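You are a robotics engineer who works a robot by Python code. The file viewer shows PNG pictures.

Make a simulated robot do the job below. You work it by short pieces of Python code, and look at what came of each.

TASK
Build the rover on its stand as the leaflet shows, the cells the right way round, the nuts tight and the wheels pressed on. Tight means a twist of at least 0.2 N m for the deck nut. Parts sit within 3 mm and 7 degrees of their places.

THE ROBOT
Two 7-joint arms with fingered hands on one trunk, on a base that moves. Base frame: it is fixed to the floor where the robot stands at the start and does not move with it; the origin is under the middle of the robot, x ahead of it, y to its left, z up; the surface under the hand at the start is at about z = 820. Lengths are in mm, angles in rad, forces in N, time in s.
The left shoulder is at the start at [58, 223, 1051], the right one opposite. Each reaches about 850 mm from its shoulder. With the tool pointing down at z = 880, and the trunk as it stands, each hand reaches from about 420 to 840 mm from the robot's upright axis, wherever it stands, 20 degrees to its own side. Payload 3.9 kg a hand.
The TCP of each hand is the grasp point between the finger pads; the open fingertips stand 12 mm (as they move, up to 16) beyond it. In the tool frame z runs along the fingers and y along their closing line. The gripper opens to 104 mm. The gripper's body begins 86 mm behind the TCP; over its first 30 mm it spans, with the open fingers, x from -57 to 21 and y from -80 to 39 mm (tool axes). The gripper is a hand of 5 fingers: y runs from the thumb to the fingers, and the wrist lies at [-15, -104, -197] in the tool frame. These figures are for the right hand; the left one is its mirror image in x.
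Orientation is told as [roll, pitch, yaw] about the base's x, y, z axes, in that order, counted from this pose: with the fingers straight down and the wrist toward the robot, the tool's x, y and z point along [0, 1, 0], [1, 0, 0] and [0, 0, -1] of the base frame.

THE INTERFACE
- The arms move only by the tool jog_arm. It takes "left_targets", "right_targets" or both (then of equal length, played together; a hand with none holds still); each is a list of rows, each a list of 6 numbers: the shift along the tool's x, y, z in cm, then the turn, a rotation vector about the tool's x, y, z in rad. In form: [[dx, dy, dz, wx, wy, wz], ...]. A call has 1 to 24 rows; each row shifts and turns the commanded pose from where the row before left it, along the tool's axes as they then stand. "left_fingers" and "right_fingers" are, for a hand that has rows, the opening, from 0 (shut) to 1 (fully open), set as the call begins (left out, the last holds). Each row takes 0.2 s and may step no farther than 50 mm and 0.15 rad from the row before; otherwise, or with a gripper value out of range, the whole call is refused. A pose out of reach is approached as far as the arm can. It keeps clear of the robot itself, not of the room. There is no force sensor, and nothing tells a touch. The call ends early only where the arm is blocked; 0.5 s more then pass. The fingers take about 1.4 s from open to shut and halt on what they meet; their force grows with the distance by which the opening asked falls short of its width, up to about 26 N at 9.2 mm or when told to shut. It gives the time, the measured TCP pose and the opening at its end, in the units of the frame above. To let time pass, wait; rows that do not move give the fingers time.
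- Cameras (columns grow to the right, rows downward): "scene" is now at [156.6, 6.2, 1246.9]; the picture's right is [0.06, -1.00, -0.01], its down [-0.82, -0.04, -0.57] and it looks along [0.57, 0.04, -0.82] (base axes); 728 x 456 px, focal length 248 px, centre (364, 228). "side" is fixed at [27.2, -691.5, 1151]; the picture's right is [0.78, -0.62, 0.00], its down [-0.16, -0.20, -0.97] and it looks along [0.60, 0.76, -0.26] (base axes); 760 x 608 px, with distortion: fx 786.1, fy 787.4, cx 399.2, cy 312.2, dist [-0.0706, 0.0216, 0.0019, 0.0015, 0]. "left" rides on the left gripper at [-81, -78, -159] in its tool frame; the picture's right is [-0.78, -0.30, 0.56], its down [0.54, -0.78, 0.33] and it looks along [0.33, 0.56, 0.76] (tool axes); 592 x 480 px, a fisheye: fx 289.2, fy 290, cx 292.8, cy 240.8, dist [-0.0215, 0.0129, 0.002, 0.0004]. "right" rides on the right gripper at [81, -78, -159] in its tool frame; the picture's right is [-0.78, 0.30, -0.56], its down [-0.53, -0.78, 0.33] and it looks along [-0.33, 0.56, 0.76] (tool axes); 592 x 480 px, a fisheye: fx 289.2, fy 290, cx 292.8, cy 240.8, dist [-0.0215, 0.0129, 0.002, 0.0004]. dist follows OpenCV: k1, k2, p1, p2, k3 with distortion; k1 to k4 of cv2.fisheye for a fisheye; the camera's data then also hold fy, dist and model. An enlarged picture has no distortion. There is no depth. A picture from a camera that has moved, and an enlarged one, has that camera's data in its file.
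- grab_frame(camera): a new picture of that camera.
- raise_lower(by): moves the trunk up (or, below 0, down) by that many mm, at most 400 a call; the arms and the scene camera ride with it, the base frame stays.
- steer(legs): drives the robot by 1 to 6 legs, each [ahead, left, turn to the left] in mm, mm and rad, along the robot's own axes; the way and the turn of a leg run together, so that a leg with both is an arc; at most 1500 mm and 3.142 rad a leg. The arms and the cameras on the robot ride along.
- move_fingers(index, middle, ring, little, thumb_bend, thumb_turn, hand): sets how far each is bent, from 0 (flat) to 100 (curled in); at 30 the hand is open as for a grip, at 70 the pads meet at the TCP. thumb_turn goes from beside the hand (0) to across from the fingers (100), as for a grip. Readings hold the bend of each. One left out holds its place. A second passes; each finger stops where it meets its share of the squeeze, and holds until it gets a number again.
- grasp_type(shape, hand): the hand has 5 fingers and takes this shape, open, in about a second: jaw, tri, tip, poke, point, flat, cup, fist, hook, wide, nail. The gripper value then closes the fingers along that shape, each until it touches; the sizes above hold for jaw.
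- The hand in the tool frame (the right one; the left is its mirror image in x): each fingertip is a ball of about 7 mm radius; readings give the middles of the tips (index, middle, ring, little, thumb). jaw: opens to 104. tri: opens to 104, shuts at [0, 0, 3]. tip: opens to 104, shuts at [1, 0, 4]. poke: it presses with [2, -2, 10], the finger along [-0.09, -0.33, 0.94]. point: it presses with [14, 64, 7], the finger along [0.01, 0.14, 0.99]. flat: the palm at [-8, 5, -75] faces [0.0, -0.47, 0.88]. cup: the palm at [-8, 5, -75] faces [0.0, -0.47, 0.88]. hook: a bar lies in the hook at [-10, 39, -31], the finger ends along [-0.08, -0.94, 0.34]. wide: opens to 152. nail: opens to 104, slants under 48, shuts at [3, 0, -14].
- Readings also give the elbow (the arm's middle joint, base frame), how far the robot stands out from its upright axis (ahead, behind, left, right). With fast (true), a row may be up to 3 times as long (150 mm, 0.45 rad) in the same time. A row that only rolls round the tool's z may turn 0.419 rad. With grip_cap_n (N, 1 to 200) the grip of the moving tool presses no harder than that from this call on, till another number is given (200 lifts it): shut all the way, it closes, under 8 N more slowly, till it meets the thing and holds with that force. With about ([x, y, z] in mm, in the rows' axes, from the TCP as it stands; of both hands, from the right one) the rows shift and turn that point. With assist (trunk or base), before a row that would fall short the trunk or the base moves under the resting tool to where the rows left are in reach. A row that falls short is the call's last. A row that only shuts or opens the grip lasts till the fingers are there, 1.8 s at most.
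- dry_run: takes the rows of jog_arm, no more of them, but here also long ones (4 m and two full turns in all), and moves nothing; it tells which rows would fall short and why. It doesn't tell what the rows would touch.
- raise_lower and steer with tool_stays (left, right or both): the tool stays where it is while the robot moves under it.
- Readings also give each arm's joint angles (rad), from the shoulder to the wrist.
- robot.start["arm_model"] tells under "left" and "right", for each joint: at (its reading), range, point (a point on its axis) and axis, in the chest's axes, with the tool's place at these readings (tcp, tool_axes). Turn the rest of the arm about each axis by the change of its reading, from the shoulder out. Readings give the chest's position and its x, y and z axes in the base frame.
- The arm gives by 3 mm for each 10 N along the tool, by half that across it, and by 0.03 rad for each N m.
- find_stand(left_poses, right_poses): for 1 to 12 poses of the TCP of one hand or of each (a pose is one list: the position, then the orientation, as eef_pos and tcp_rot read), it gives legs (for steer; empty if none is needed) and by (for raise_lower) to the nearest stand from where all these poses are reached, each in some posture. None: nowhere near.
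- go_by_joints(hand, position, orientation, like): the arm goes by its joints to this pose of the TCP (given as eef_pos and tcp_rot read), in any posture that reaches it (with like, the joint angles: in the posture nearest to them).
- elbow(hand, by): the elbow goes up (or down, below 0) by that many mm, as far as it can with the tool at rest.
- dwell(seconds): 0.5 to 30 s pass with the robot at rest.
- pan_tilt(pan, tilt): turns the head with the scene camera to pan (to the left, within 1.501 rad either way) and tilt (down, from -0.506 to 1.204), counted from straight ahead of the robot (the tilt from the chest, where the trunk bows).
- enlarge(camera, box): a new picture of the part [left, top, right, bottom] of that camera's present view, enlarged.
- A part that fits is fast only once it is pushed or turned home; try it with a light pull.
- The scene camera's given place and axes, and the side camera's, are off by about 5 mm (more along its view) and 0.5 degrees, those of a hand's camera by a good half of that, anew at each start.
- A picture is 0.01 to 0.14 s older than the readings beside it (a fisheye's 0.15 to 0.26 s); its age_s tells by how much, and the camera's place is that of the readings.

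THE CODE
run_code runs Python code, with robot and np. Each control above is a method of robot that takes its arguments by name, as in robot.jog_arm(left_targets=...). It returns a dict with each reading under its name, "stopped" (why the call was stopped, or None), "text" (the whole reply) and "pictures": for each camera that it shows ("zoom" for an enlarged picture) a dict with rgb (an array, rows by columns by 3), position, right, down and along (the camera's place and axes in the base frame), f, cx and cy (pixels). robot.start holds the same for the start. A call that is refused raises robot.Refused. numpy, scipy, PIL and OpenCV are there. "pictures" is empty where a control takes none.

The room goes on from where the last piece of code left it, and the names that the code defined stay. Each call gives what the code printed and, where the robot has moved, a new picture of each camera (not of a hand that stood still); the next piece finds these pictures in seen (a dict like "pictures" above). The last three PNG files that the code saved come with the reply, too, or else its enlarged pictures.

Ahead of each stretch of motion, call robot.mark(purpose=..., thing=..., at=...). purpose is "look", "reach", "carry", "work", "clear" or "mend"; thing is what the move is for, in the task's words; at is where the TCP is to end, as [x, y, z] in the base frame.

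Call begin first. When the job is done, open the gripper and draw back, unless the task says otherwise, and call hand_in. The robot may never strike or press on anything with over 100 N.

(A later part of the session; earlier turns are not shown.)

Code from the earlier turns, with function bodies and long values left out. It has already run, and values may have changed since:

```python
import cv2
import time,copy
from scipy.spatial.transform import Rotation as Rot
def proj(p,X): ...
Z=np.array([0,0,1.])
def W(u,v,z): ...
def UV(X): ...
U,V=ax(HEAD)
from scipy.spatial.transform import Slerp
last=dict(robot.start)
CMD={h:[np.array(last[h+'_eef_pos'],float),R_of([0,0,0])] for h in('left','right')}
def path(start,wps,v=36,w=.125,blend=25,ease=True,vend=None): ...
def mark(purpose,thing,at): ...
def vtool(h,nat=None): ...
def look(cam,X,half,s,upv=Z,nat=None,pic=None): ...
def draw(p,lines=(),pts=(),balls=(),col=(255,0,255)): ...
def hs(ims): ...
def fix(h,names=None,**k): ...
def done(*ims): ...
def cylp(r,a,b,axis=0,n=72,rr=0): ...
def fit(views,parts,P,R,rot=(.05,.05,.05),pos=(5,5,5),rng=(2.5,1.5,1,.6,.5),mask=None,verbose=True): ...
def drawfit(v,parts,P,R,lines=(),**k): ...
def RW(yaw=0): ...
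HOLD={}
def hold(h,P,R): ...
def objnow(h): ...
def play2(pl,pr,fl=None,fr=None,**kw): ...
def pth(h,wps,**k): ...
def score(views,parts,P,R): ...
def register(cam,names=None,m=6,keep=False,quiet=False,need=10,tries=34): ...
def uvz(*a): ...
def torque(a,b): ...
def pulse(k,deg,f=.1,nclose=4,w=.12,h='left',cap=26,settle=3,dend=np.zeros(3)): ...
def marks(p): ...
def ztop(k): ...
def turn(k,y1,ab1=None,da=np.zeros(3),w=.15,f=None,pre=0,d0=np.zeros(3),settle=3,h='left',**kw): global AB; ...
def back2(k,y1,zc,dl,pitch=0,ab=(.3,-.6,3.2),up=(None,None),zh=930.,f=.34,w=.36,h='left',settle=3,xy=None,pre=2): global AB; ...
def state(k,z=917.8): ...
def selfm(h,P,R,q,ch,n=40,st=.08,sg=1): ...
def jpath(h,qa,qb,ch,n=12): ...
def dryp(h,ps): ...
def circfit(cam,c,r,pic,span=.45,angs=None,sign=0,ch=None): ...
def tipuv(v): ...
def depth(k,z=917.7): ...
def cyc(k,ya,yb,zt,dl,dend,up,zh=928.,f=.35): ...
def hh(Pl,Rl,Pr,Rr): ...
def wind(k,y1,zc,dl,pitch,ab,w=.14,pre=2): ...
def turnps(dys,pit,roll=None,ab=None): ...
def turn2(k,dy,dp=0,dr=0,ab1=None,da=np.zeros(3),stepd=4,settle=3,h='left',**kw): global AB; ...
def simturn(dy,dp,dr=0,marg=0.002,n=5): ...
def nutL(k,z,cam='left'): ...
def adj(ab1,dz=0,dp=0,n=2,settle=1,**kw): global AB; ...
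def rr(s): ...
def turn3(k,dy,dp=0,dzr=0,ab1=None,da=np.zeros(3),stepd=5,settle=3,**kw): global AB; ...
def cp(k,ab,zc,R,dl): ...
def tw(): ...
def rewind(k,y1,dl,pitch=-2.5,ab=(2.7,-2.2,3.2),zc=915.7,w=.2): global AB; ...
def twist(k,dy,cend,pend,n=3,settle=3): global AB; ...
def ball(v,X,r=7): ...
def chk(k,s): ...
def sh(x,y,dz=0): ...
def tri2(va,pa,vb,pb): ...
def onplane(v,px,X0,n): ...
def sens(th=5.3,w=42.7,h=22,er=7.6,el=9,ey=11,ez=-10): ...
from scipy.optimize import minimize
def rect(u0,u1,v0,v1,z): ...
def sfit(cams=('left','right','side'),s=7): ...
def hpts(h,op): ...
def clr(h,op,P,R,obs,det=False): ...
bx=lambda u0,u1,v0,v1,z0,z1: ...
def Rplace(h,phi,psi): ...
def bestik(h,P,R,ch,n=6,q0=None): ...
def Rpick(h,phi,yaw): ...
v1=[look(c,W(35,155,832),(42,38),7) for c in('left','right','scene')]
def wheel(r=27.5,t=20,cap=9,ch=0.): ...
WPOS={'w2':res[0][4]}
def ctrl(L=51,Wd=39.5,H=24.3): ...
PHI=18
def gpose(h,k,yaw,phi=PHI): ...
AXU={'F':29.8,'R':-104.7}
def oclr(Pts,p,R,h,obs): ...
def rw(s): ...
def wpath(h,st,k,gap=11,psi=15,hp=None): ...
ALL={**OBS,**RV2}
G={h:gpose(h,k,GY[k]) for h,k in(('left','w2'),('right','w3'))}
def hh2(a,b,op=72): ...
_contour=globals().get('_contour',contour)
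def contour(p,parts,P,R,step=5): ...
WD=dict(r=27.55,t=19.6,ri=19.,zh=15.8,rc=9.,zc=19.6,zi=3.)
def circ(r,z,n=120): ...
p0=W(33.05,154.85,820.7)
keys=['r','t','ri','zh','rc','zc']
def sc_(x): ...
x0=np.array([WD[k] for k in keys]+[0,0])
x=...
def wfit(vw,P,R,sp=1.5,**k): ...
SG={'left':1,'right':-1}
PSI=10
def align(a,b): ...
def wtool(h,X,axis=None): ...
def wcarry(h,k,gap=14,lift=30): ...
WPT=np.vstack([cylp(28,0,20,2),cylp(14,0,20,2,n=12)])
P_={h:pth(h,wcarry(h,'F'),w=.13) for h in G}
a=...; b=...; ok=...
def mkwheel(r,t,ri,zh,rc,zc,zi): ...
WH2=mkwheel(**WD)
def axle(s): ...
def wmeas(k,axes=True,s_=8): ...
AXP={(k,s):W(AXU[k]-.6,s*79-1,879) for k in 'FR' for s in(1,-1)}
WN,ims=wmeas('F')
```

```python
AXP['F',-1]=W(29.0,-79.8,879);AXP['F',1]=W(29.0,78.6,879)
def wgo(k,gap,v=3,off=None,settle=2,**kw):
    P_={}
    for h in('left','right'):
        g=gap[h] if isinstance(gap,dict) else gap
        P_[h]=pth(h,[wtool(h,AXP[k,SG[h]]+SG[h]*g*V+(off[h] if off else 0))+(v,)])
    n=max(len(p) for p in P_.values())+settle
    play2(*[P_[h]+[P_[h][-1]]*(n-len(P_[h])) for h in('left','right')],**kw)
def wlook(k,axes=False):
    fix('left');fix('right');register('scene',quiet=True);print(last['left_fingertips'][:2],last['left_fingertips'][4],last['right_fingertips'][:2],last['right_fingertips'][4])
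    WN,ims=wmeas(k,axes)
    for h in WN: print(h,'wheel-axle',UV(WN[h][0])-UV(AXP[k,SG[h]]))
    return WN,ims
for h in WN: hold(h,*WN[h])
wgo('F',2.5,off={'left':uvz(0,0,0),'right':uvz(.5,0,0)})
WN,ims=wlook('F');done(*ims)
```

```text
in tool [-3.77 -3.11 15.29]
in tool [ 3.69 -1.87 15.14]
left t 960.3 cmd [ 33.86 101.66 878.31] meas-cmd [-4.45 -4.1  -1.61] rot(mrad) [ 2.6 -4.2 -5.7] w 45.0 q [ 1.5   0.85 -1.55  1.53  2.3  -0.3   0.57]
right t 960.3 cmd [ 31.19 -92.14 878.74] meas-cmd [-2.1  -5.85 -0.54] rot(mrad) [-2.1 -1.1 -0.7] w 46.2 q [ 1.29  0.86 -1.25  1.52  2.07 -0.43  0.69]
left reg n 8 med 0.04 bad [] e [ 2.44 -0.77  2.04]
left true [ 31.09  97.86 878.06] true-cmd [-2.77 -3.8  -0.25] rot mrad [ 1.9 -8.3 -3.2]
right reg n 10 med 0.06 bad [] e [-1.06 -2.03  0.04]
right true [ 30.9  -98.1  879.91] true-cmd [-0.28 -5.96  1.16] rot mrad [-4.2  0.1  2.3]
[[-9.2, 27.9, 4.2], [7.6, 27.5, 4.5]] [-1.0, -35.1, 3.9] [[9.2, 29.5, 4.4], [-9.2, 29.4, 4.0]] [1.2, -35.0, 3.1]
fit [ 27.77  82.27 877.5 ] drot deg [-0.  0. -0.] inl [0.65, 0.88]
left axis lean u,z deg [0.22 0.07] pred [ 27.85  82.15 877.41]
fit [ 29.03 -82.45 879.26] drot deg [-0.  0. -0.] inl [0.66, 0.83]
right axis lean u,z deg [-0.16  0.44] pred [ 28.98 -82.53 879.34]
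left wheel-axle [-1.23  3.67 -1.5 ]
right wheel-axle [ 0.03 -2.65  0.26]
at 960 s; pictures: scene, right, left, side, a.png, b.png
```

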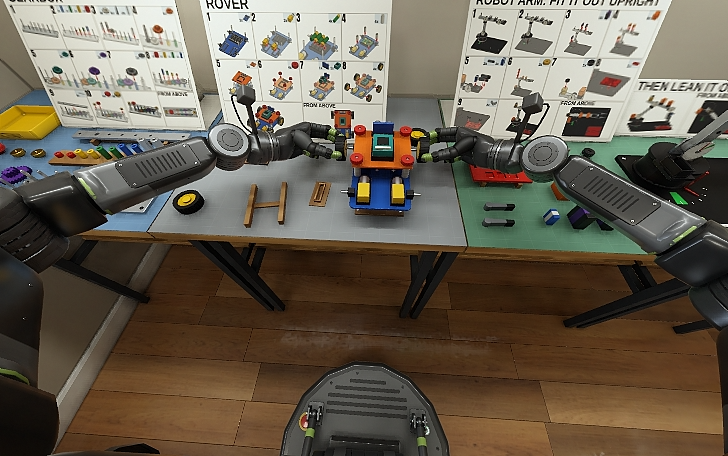

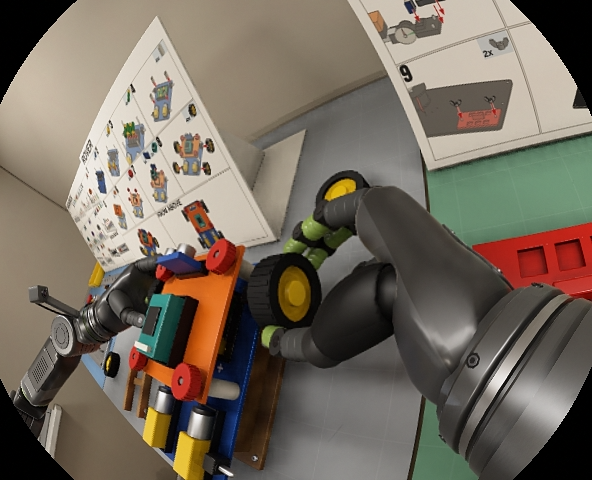

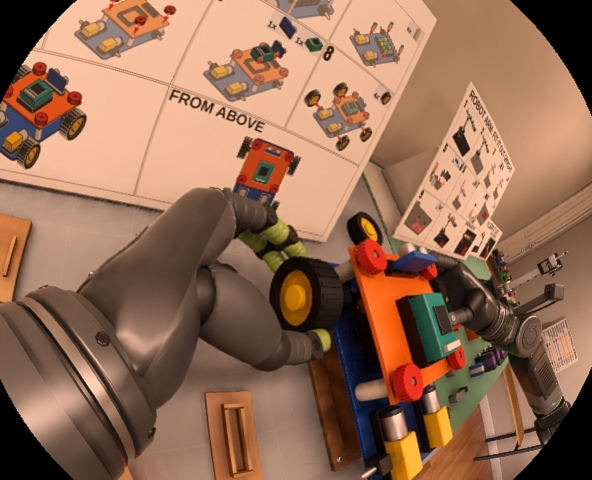

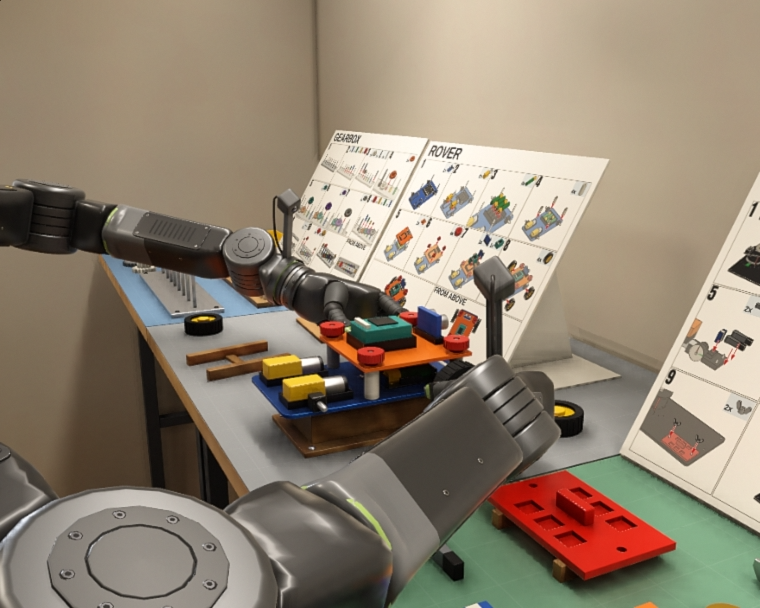

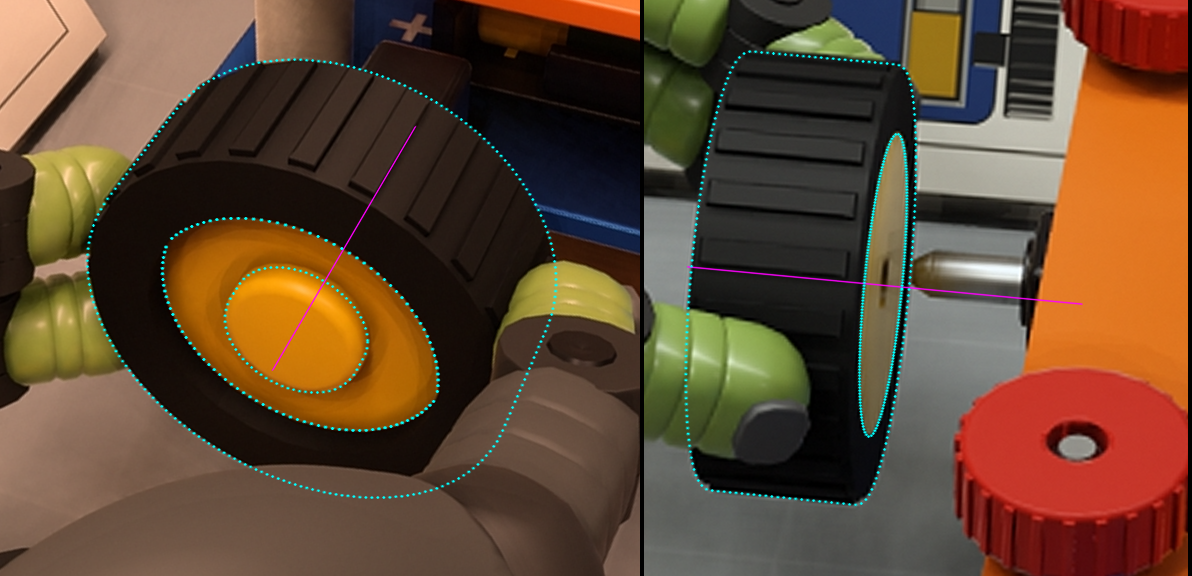

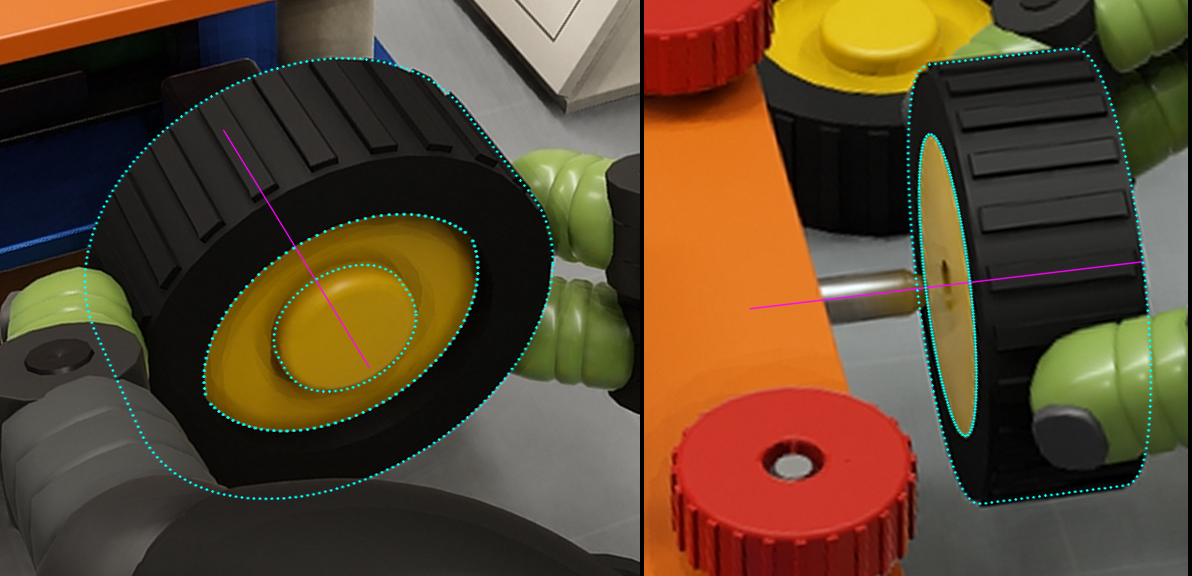

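```python
def n2(dl,dr,v=1.5,settle=2,ease=False,**kw):
    P_={h:path(CMD[h],[(CMD[h][0]+uvz(*d),CMD[h][1])],v=v,ease=ease) for h,d in(('left',dl),('right',dr))}
    n=max(len(p) for p in P_.values())+settle
    return play2(*[P_[h]+[P_[h][-1]]*(n-len(P_[h])) for h in('left','right')],**kw)
n2((.8,-2.7,1.0),(0,1.7,-.1),v=1.2)
WN,ims=wlook('F');done(*ims)
```

```text
left t 961.4 cmd [ 34.66  98.96 879.31] meas-cmd [-4.02 -3.79  0.59] rot(mrad) [ 2.6 -4.2 -5.7] w 45.0 q [ 1.5   0.85 -1.56  1.53  2.29 -0.3   0.58]
right t 961.4 cmd [ 31.19 -90.44 878.64] meas-cmd [-2.58 -4.38 -2.04] rot(mrad) [-2.1 -1.1  1.3] w 46.2 q [ 1.29  0.85 -1.26  1.52  2.06 -0.42  0.7 ]
left reg n 8 med 0.05 bad [] e [ 1.35 -0.64  1.33]
left true [ 32.51  94.92 879.6 ] true-cmd [-2.15 -4.03  0.3 ] rot mrad [ 2.2 -7.3 -3.5]
right reg n 10 med 0.04 bad [] e [-1.21 -2.72  0.21]
right true [ 30.84 -95.49 878.97] true-cmd [-0.35 -5.05  0.33] rot mrad [-4.3  0.7  2.1]
[[-9.2, 27.9, 4.2], [7.6, 27.5, 4.5]] [-1.0, -35.1, 3.9] [[9.2, 29.5, 4.4], [-9.2, 29.4, 4.0]] [1.2, -35.0, 3.1]
fit [ 29.23  79.21 878.89] drot deg [ 0. -0. -0.] inl [0.65, 0.84]
left axis lean u,z deg [0.24 0.09] pred [ 29.27  79.22 878.95]
fit [ 29.02 -79.79 878.29] drot deg [ 0.  0. -0.] inl [0.67, 0.82]
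right axis lean u,z deg [-0.2   0.44] pred [ 28.91 -79.93 878.41]
left wheel-axle [ 0.23  0.61 -0.11]
right wheel-axle [ 0.02  0.01 -0.71]
at 961 s; pictures: scene, left, side, a.png, b.png
```

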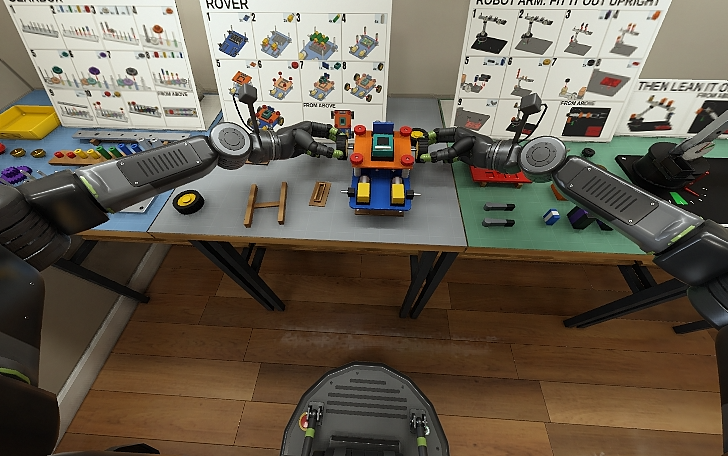

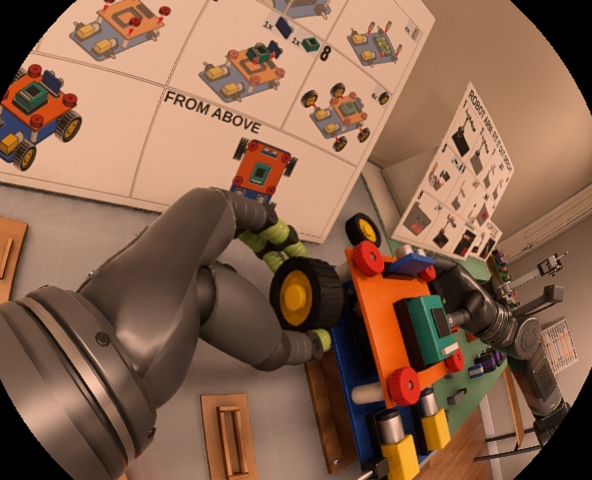

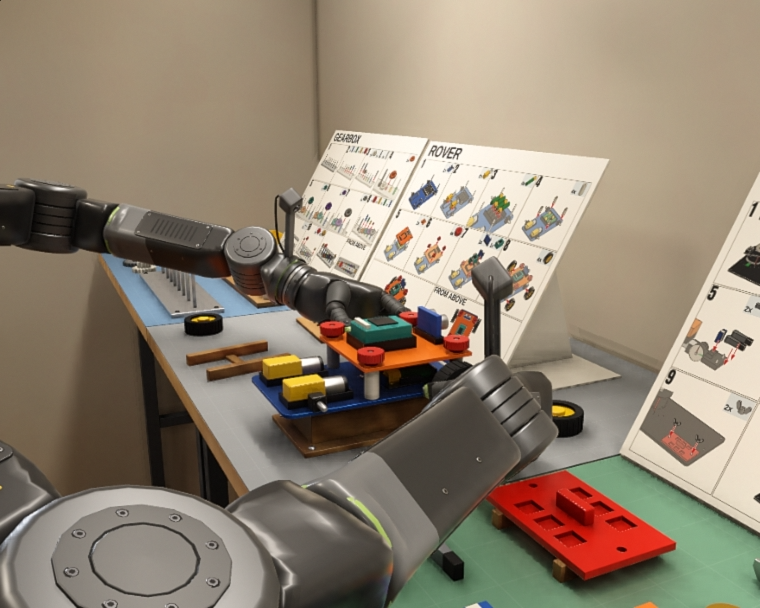

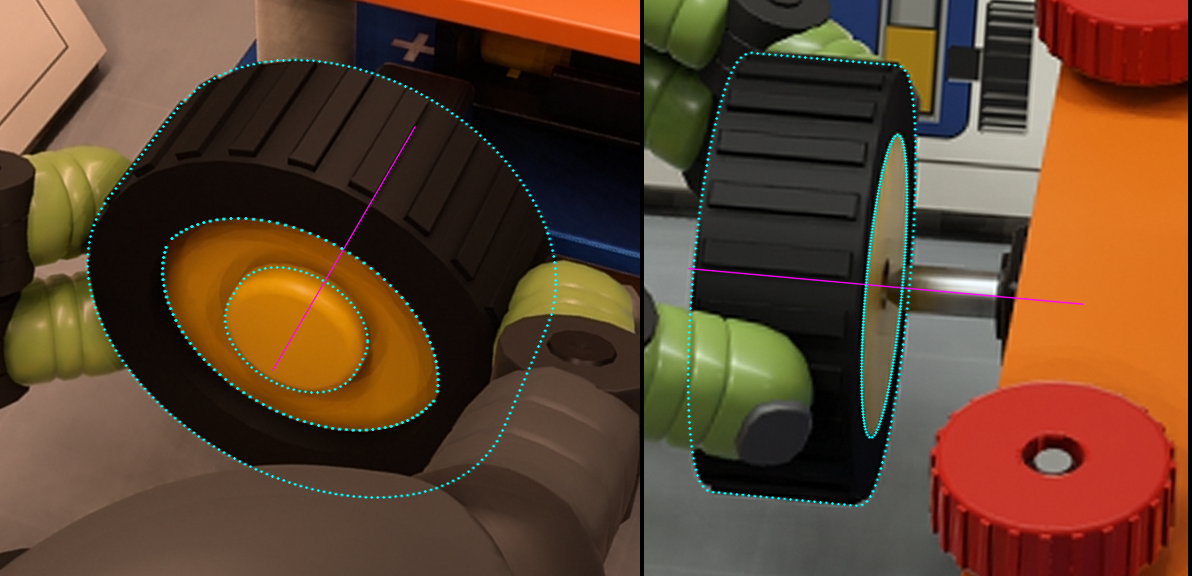

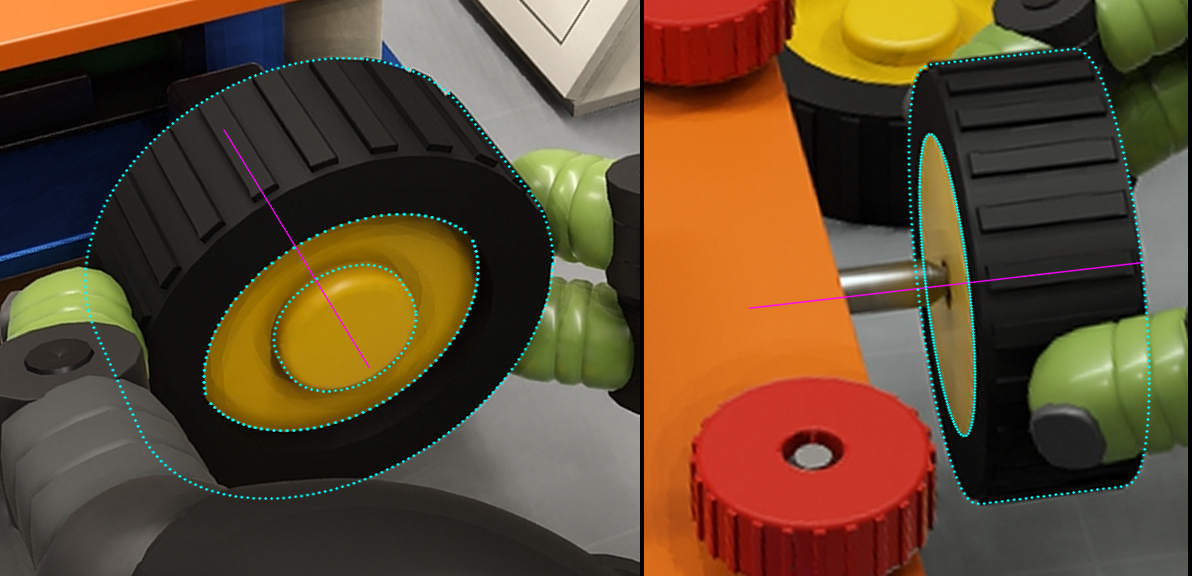

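```python
mark('work','front wheels',CMD['left'][0]-14*V)
n2((0,-11.6,0),(0,11,.4),v=2)
WN,ims=wlook('F');done(*ims)
```

```text
left t 963.3 cmd [ 34.66  87.36 879.31] meas-cmd [-4.12 -4.08 -0.81] rot(mrad) [ 2.6 -4.2 -5.7] w 45.0 q [ 1.52  0.83 -1.59  1.54  2.28 -0.27  0.61]
right t 963.3 cmd [ 31.19 -79.44 879.04] meas-cmd [-3.15 -6.09  0.36] rot(mrad) [-2.1 -1.1  1.3] w 45.3 q [ 1.33  0.84 -1.31  1.53  2.05 -0.39  0.73]
left reg n 6 med 0.04 bad [] e [0.5  0.18 1.6 ]
left true [ 32.52  83.88 879.  ] true-cmd [-2.14 -3.48 -0.3 ] rot mrad [ 0.7 -7.2 -5.2]
right reg n 10 med 0.06 bad [] e [-1.32 -1.73 -0.11]
right true [ 31.18 -85.73 880.6 ] true-cmd [-0.01 -6.29  1.56] rot mrad [-4.6  1.2  2.6]
[[-9.2, 27.9, 4.2], [7.6, 27.5, 4.5]] [-1.0, -35.1, 3.9] [[9.2, 29.5, 4.4], [-8.7, 30.5, 4.5]] [-0.3, -32.4, 3.0]
fit [ 29.2   68.12 878.27] drot deg [-0. -0.  0.] inl [0.64, 0.71]
left axis lean u,z deg [ 0.28 -0.35] pred [ 29.25  68.17 878.38]
fit [ 29.24 -70.03 879.2 ] drot deg [-0.  0. -0.] inl [0.64, 0.56]
right axis lean u,z deg [0.27 0.05] pred [ 29.24 -70.17 880.03]
left wheel-axle [  0.2  -10.48  -0.73]
right wheel-axle [0.24 9.77 0.2 ]
at 963 s; pictures: scene, right, left, side, a.png, b.png
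```

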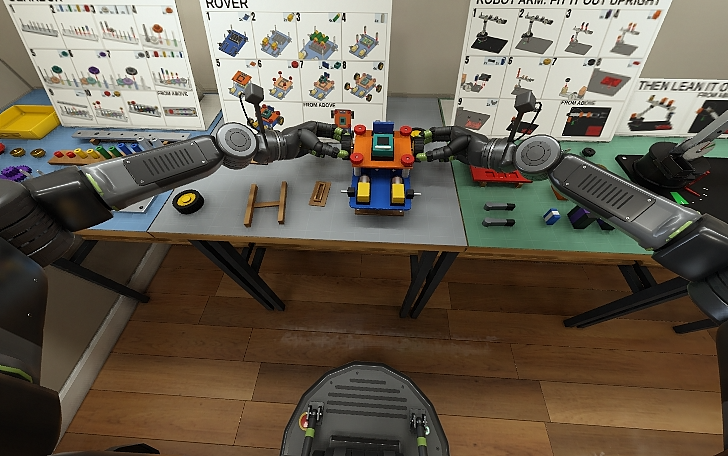

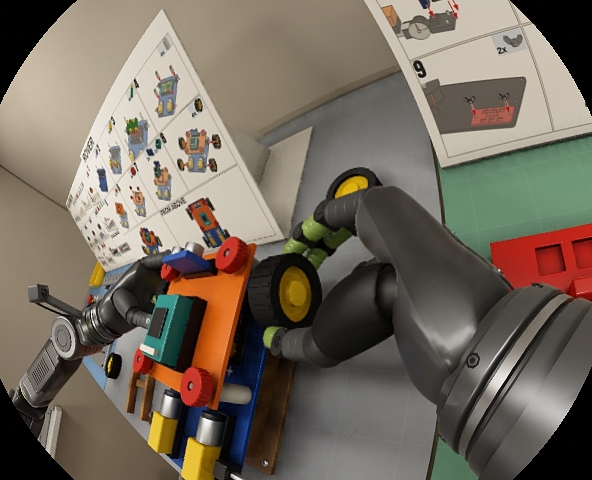

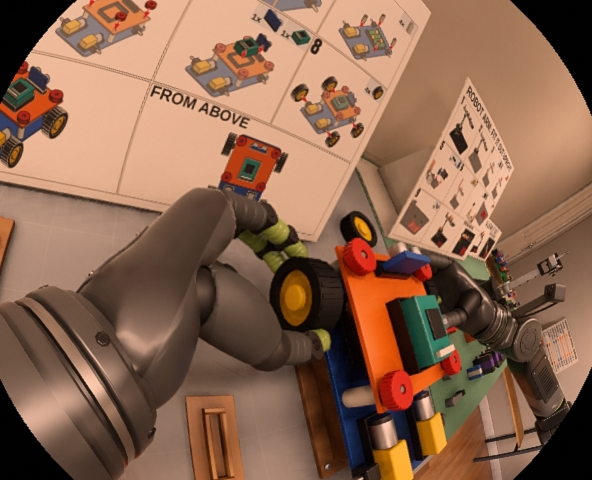

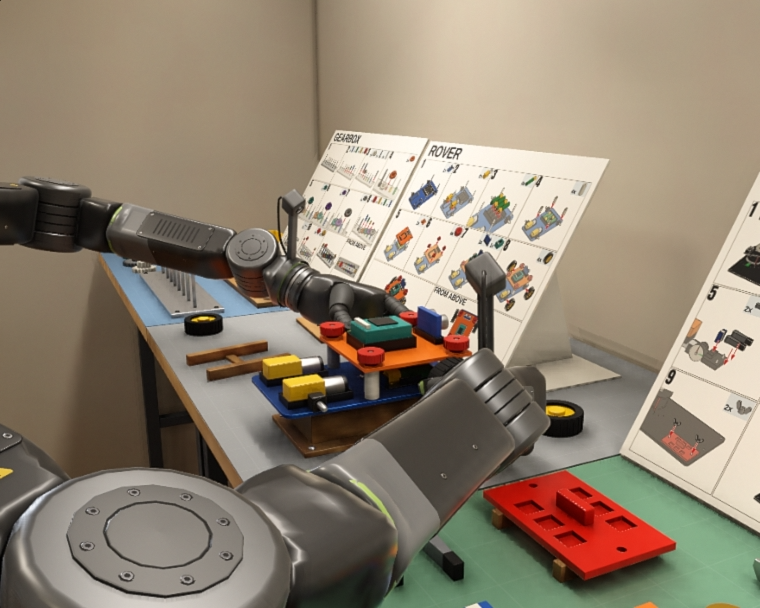

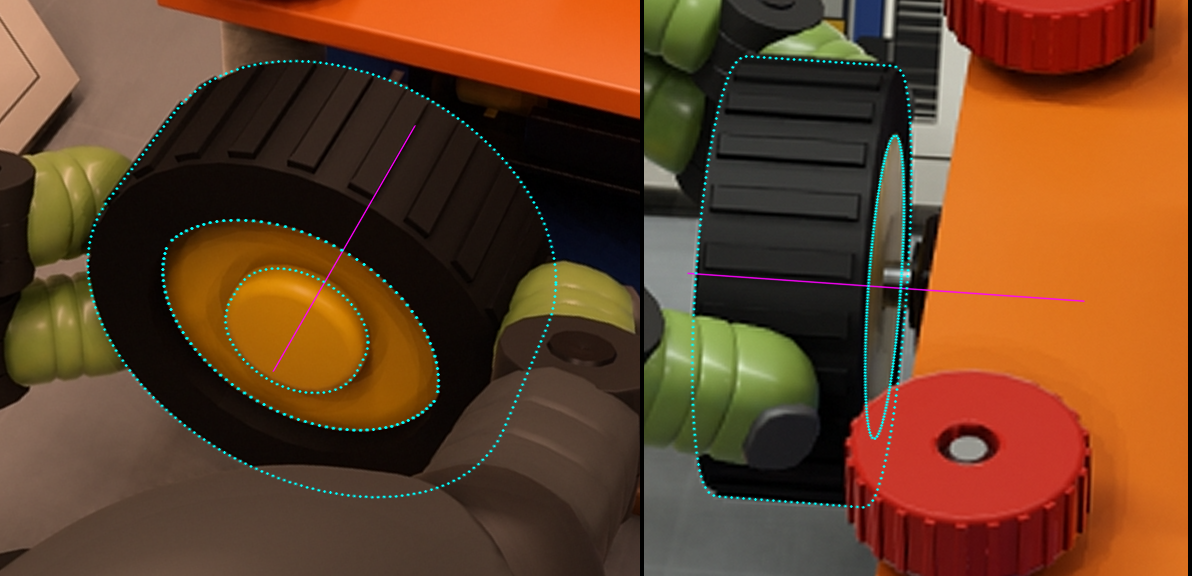

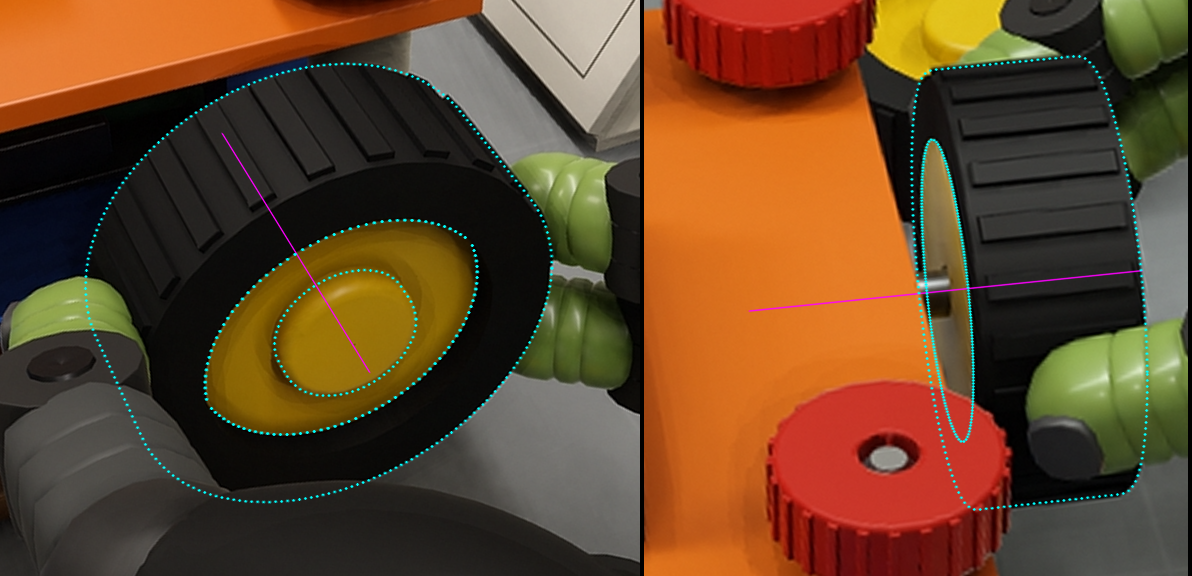

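```python
cW={h:copy.deepcopy(CMD[h]) for h in SG};D0={h:UV(vtool(h)[0])-UV(CMD[h][0]) for h in SG}
n2((0,-3.7,.3),(0,4.2,-.4),v=1.5,settle=0)
n2((0,-6,-.8),(0,6,-.8),v=1.5,settle=3)
WN,ims=wlook('F')
for h in SG: print(h,'give',UV(vtool(h)[0])-UV(CMD[h][0])-D0[h])
done(*ims)
```

```text
left t 964.4 cmd [ 34.66  83.66 879.61] meas-cmd [-3.88 -2.88 -1.21] rot(mrad) [ 2.6 -4.2 -5.7] w 45.0 q [ 1.53  0.82 -1.59  1.53  2.27 -0.27  0.62]
right t 964.4 cmd [ 31.19 -75.24 878.64] meas-cmd [-2.72 -6.11  0.36] rot(mrad) [ 5.8  1.9 -2.1] w 44.9 q [ 1.33  0.83 -1.31  1.53  2.05 -0.38  0.73]
left t 966.4 cmd [ 34.66  77.66 878.81] meas-cmd [-1.16  1.86 -0.61] rot(mrad) [ 5.5 -2.2 -4.2] w 44.8 q [ 1.54  0.81 -1.6   1.53  2.27 -0.26  0.64]
right t 966.4 cmd [ 31.19 -69.24 877.84] meas-cmd [ -1.46 -11.32   0.66] rot(mrad) [ 1.8 -1.1 -5.4] w 45.4 q [ 1.33  0.83 -1.32  1.53  2.04 -0.37  0.74]
left reg n 7 med 0.05 bad [] e [ 0.86 -1.17  1.86]
left true [ 34.09  79.15 879.47] true-cmd [-0.57  1.5   0.66] rot mrad [ 3.1 -6.6 -1.5]
right reg n 10 med 0.06 bad [] e [ 0.05 -1.92 -0.53]
right true [ 32.07 -80.4  879.41] true-cmd [  0.88 -11.16   1.57] rot mrad [ 2.   0.1 -4. ]
[[-9.9, 26.6, 4.2], [9.2, 26.5, 4.0]] [0.1, -35.9, 3.5] [[8.8, 29.2, 4.5], [-8.6, 28.3, 4.5]] [-0.5, -33.9, 3.2]
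fit [ 29.82  64.57 878.72] drot deg [-0.  0.  0.] inl [0.63, 0.53]
left axis lean u,z deg [0.26 0.01] pred [ 30.87  63.44 878.8 ]
fit [ 29.29 -65.98 878.82] drot deg [-0.  0. -0.] inl [0.64, 0.39]
right axis lean u,z deg [-0.21  0.02] pred [ 30.24 -64.82 878.94]
left wheel-axle [  0.82 -14.03  -0.28]
right wheel-axle [ 0.29 13.82 -0.18]
left give [1.57 4.98 0.96]
right give [ 0.89 -4.86  0.01]
at 966 s; pictures: scene, right, left, side, a.png, b.png
```

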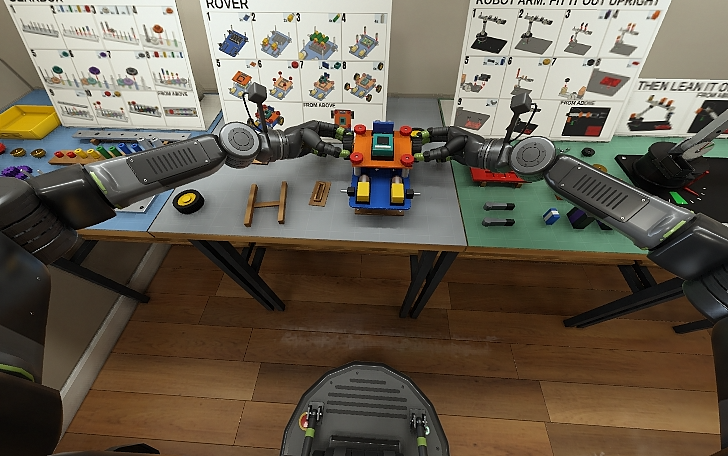

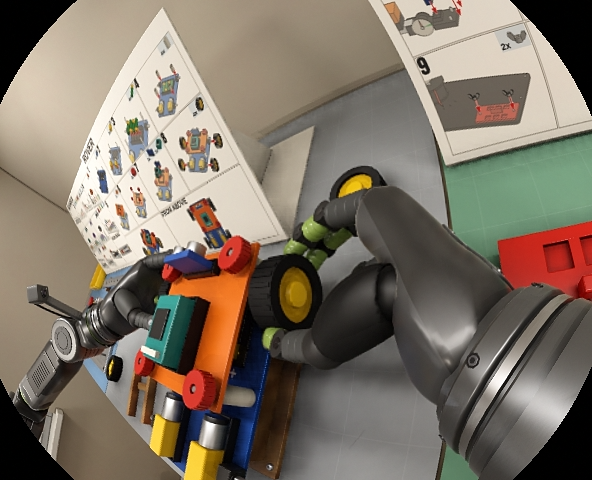

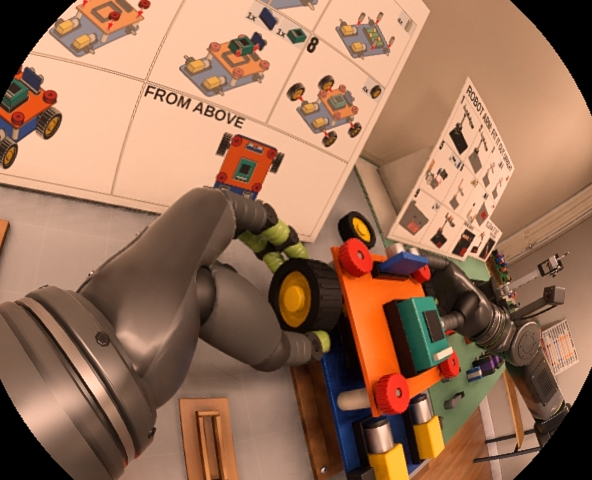

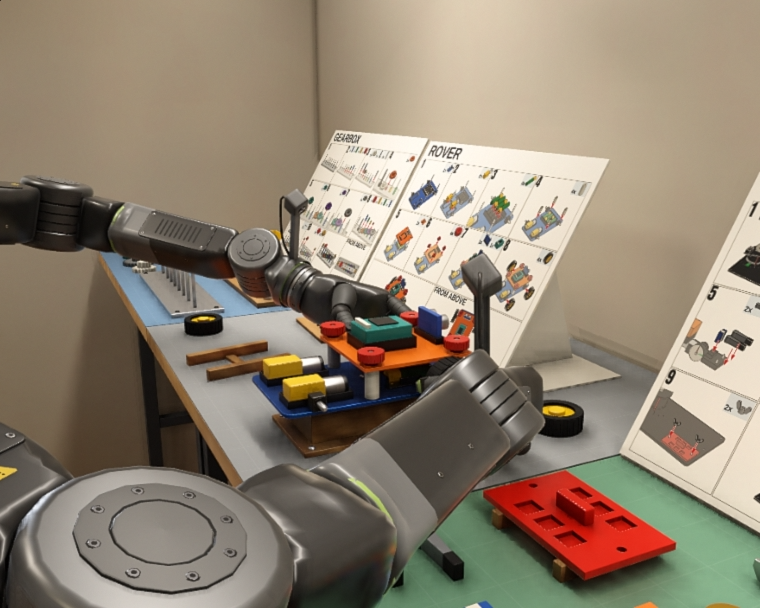

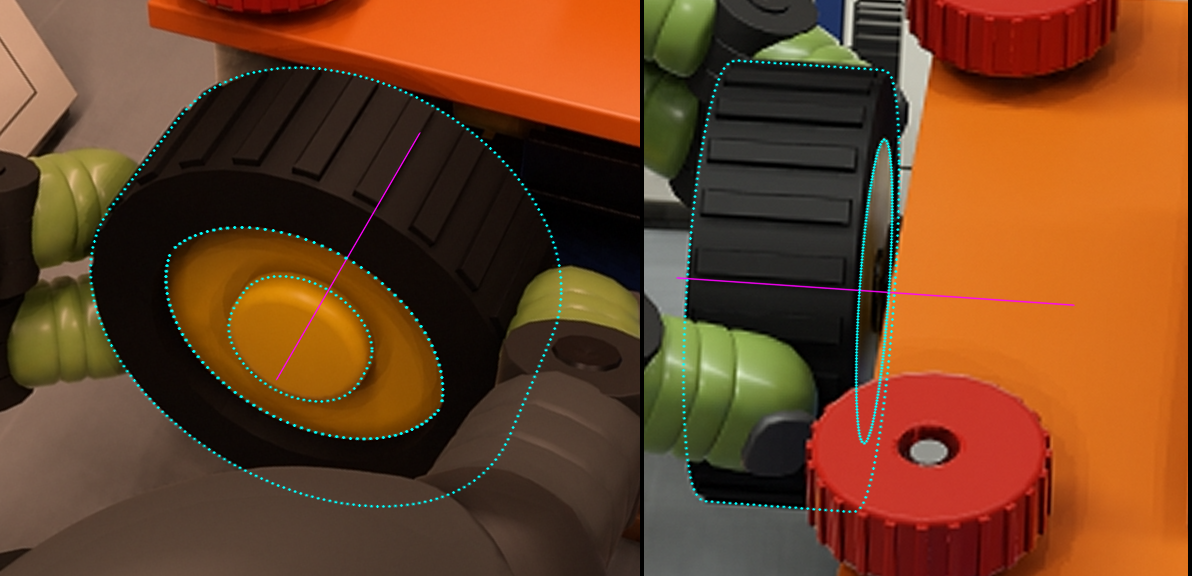

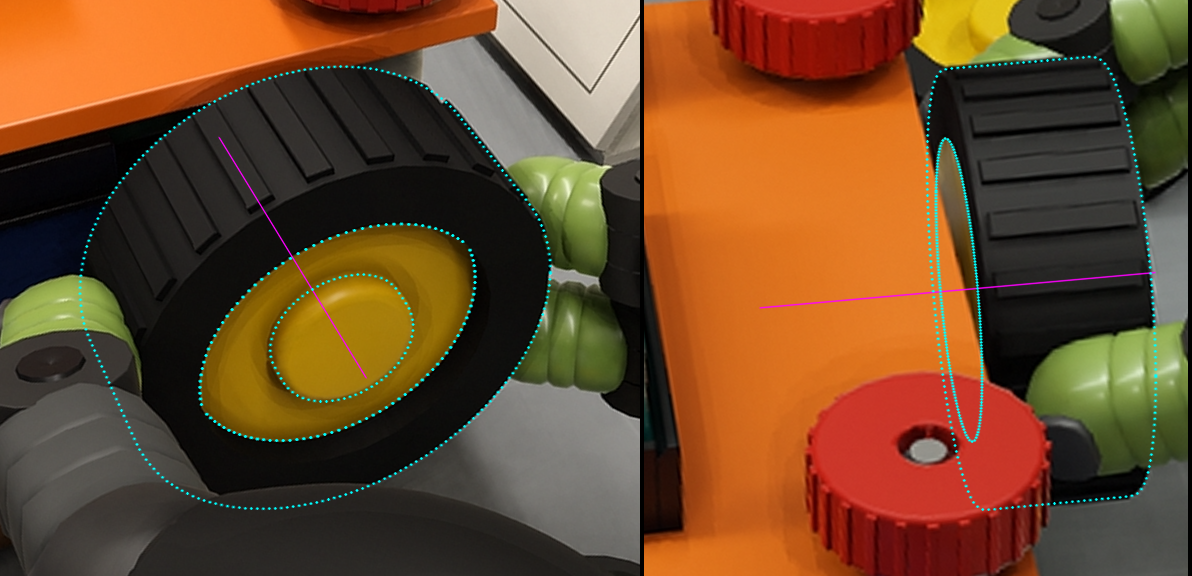

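```python
n2((-.3,8.5,.7),(-.2,-8.5,.7),v=1.7,settle=3)
WN,ims=wlook('F')
for h in SG: print(h,'give',UV(vtool(h)[0])-UV(CMD[h][0])-D0[h])
print('span',(WN['left'][0]-WN['right'][0])@V)
done(*ims)
```

```text
left t 968.2 cmd [ 34.36  86.16 879.51] meas-cmd [-2.98 -6.28  0.69] rot(mrad) [ 2.6 -6.2 -5.7] w 45.3 q [ 1.53  0.82 -1.59  1.54  2.26 -0.27  0.63]
right t 968.2 cmd [ 30.99 -77.74 878.54] meas-cmd [-2.26 -3.86 -1.34] rot(mrad) [ 4.8 -1.1  2.1] w 44.6 q [ 1.32  0.83 -1.3   1.53  2.05 -0.39  0.73]
left reg n 6 med 0.04 bad [] e [ 1.12 -0.62  1.94]
left true [ 32.37  80.71 879.37] true-cmd [-1.99 -5.45 -0.13] rot mrad [ 1.  -8.4 -7.3]
right reg n 10 med 0.04 bad [] e [-1.1  -0.73  0.04]
right true [ 31.53 -81.74 879.4 ] true-cmd [ 0.54 -4.    0.85] rot mrad [4.7 1.2 3.2]
[[-9.2, 29.1, 3.9], [8.7, 30.0, 4.2]] [-1.1, -34.9, 3.6] [[8.8, 29.2, 4.5], [-9.5, 28.8, 3.8]] [1.6, -33.8, 3.1]
fit [ 29.88  64.84 878.43] drot deg [-0.  0. -0.] inl [0.63, 0.55]
left axis lean u,z deg [ 0.13 -0.04] pred [ 29.07  65.01 878.74]
fit [ 29.49 -65.76 878.81] drot deg [-0.  0. -0.] inl [0.65, 0.42]
right axis lean u,z deg [-0.08  0.04] pred [ 29.58 -66.18 878.97]
left wheel-axle [  0.88 -13.76  -0.57]
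right wheel-axle [ 0.49 14.04 -0.19]
left give [ 0.15 -1.97  0.17]
right give [ 0.55  2.29 -0.7 ]
span 130.60092843928672
at 968 s; pictures: scene, side, a.png, b.png
```

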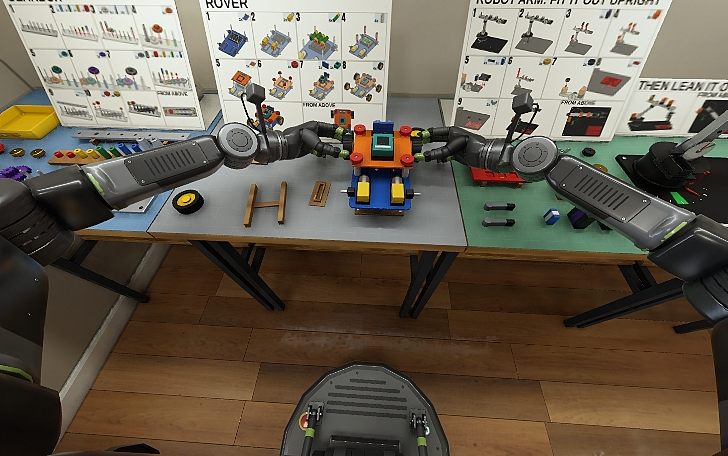

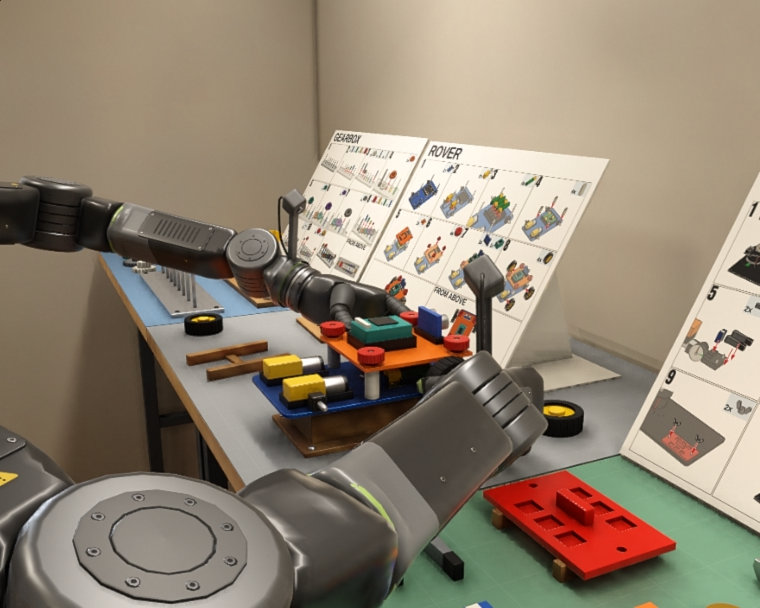

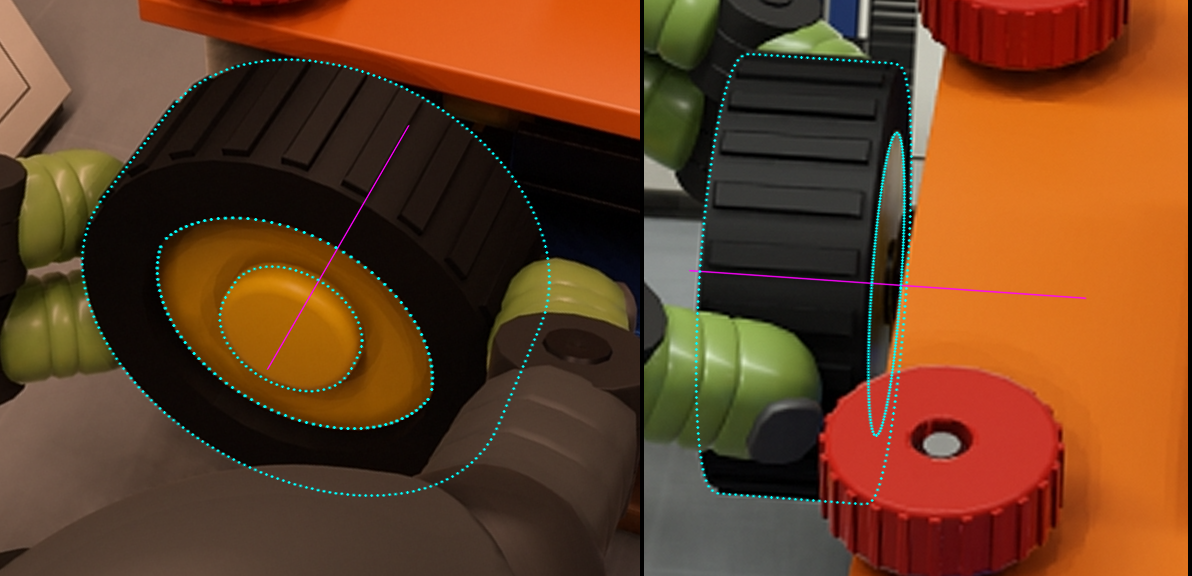

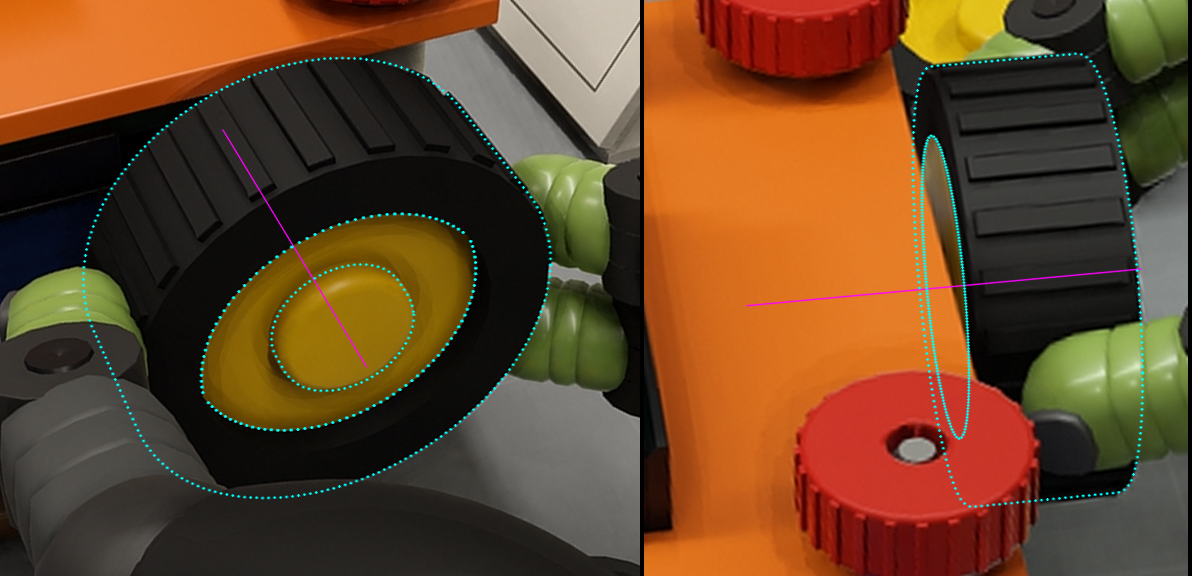

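```python
register('side',quiet=True)
vw=[look(c,W(-103,415,830),(45,38),6) for c in('scene','side')]
WPOS['w1']=wfit(vw,W(-103,415,820.7),RW(0),sp=3,rot=(.001,.001,.001),pos=(5,5,.1),rng=(4,2,1,.5))[0]
def boxl(o):
    c,hf,_=o;K=np.array([W(*(c+hf*[a,b,d])) for d in(-1,1) for a,b in((-1,-1),(1,-1),(1,1),(-1,1),(-1,-1))]);return [K[:5],K[5:]]
EX_={'rails':bx(-160,-40,200,285,820,838),'hold':bx(-95,-28,117,150,820,830),'red':bx(-20,85,-335,-215,820,872),'rods':bx(-165,-30,480,900,820,925),'wFL':bx(1,58,64,86,850,907),'wFR':bx(1,58,-86,-64,850,907)}
L=sum([boxl(o) for o in EX_.values()],[])
done(hs([drawfit(v,WH2,WPOS['w1'],RW(0)) for v in vw]),draw(look('scene',W(-70,300,830),(330,150),2.6),L),draw(look('side',W(-70,330,850),(150,90),5),L))
```

```text
fit [-108.26  416.43  820.53] drot deg [ 0.03 -0.01  0.  ] inl [0.76, 0.67]
at 968 s; pictures: a.png, b.png, c.png
```

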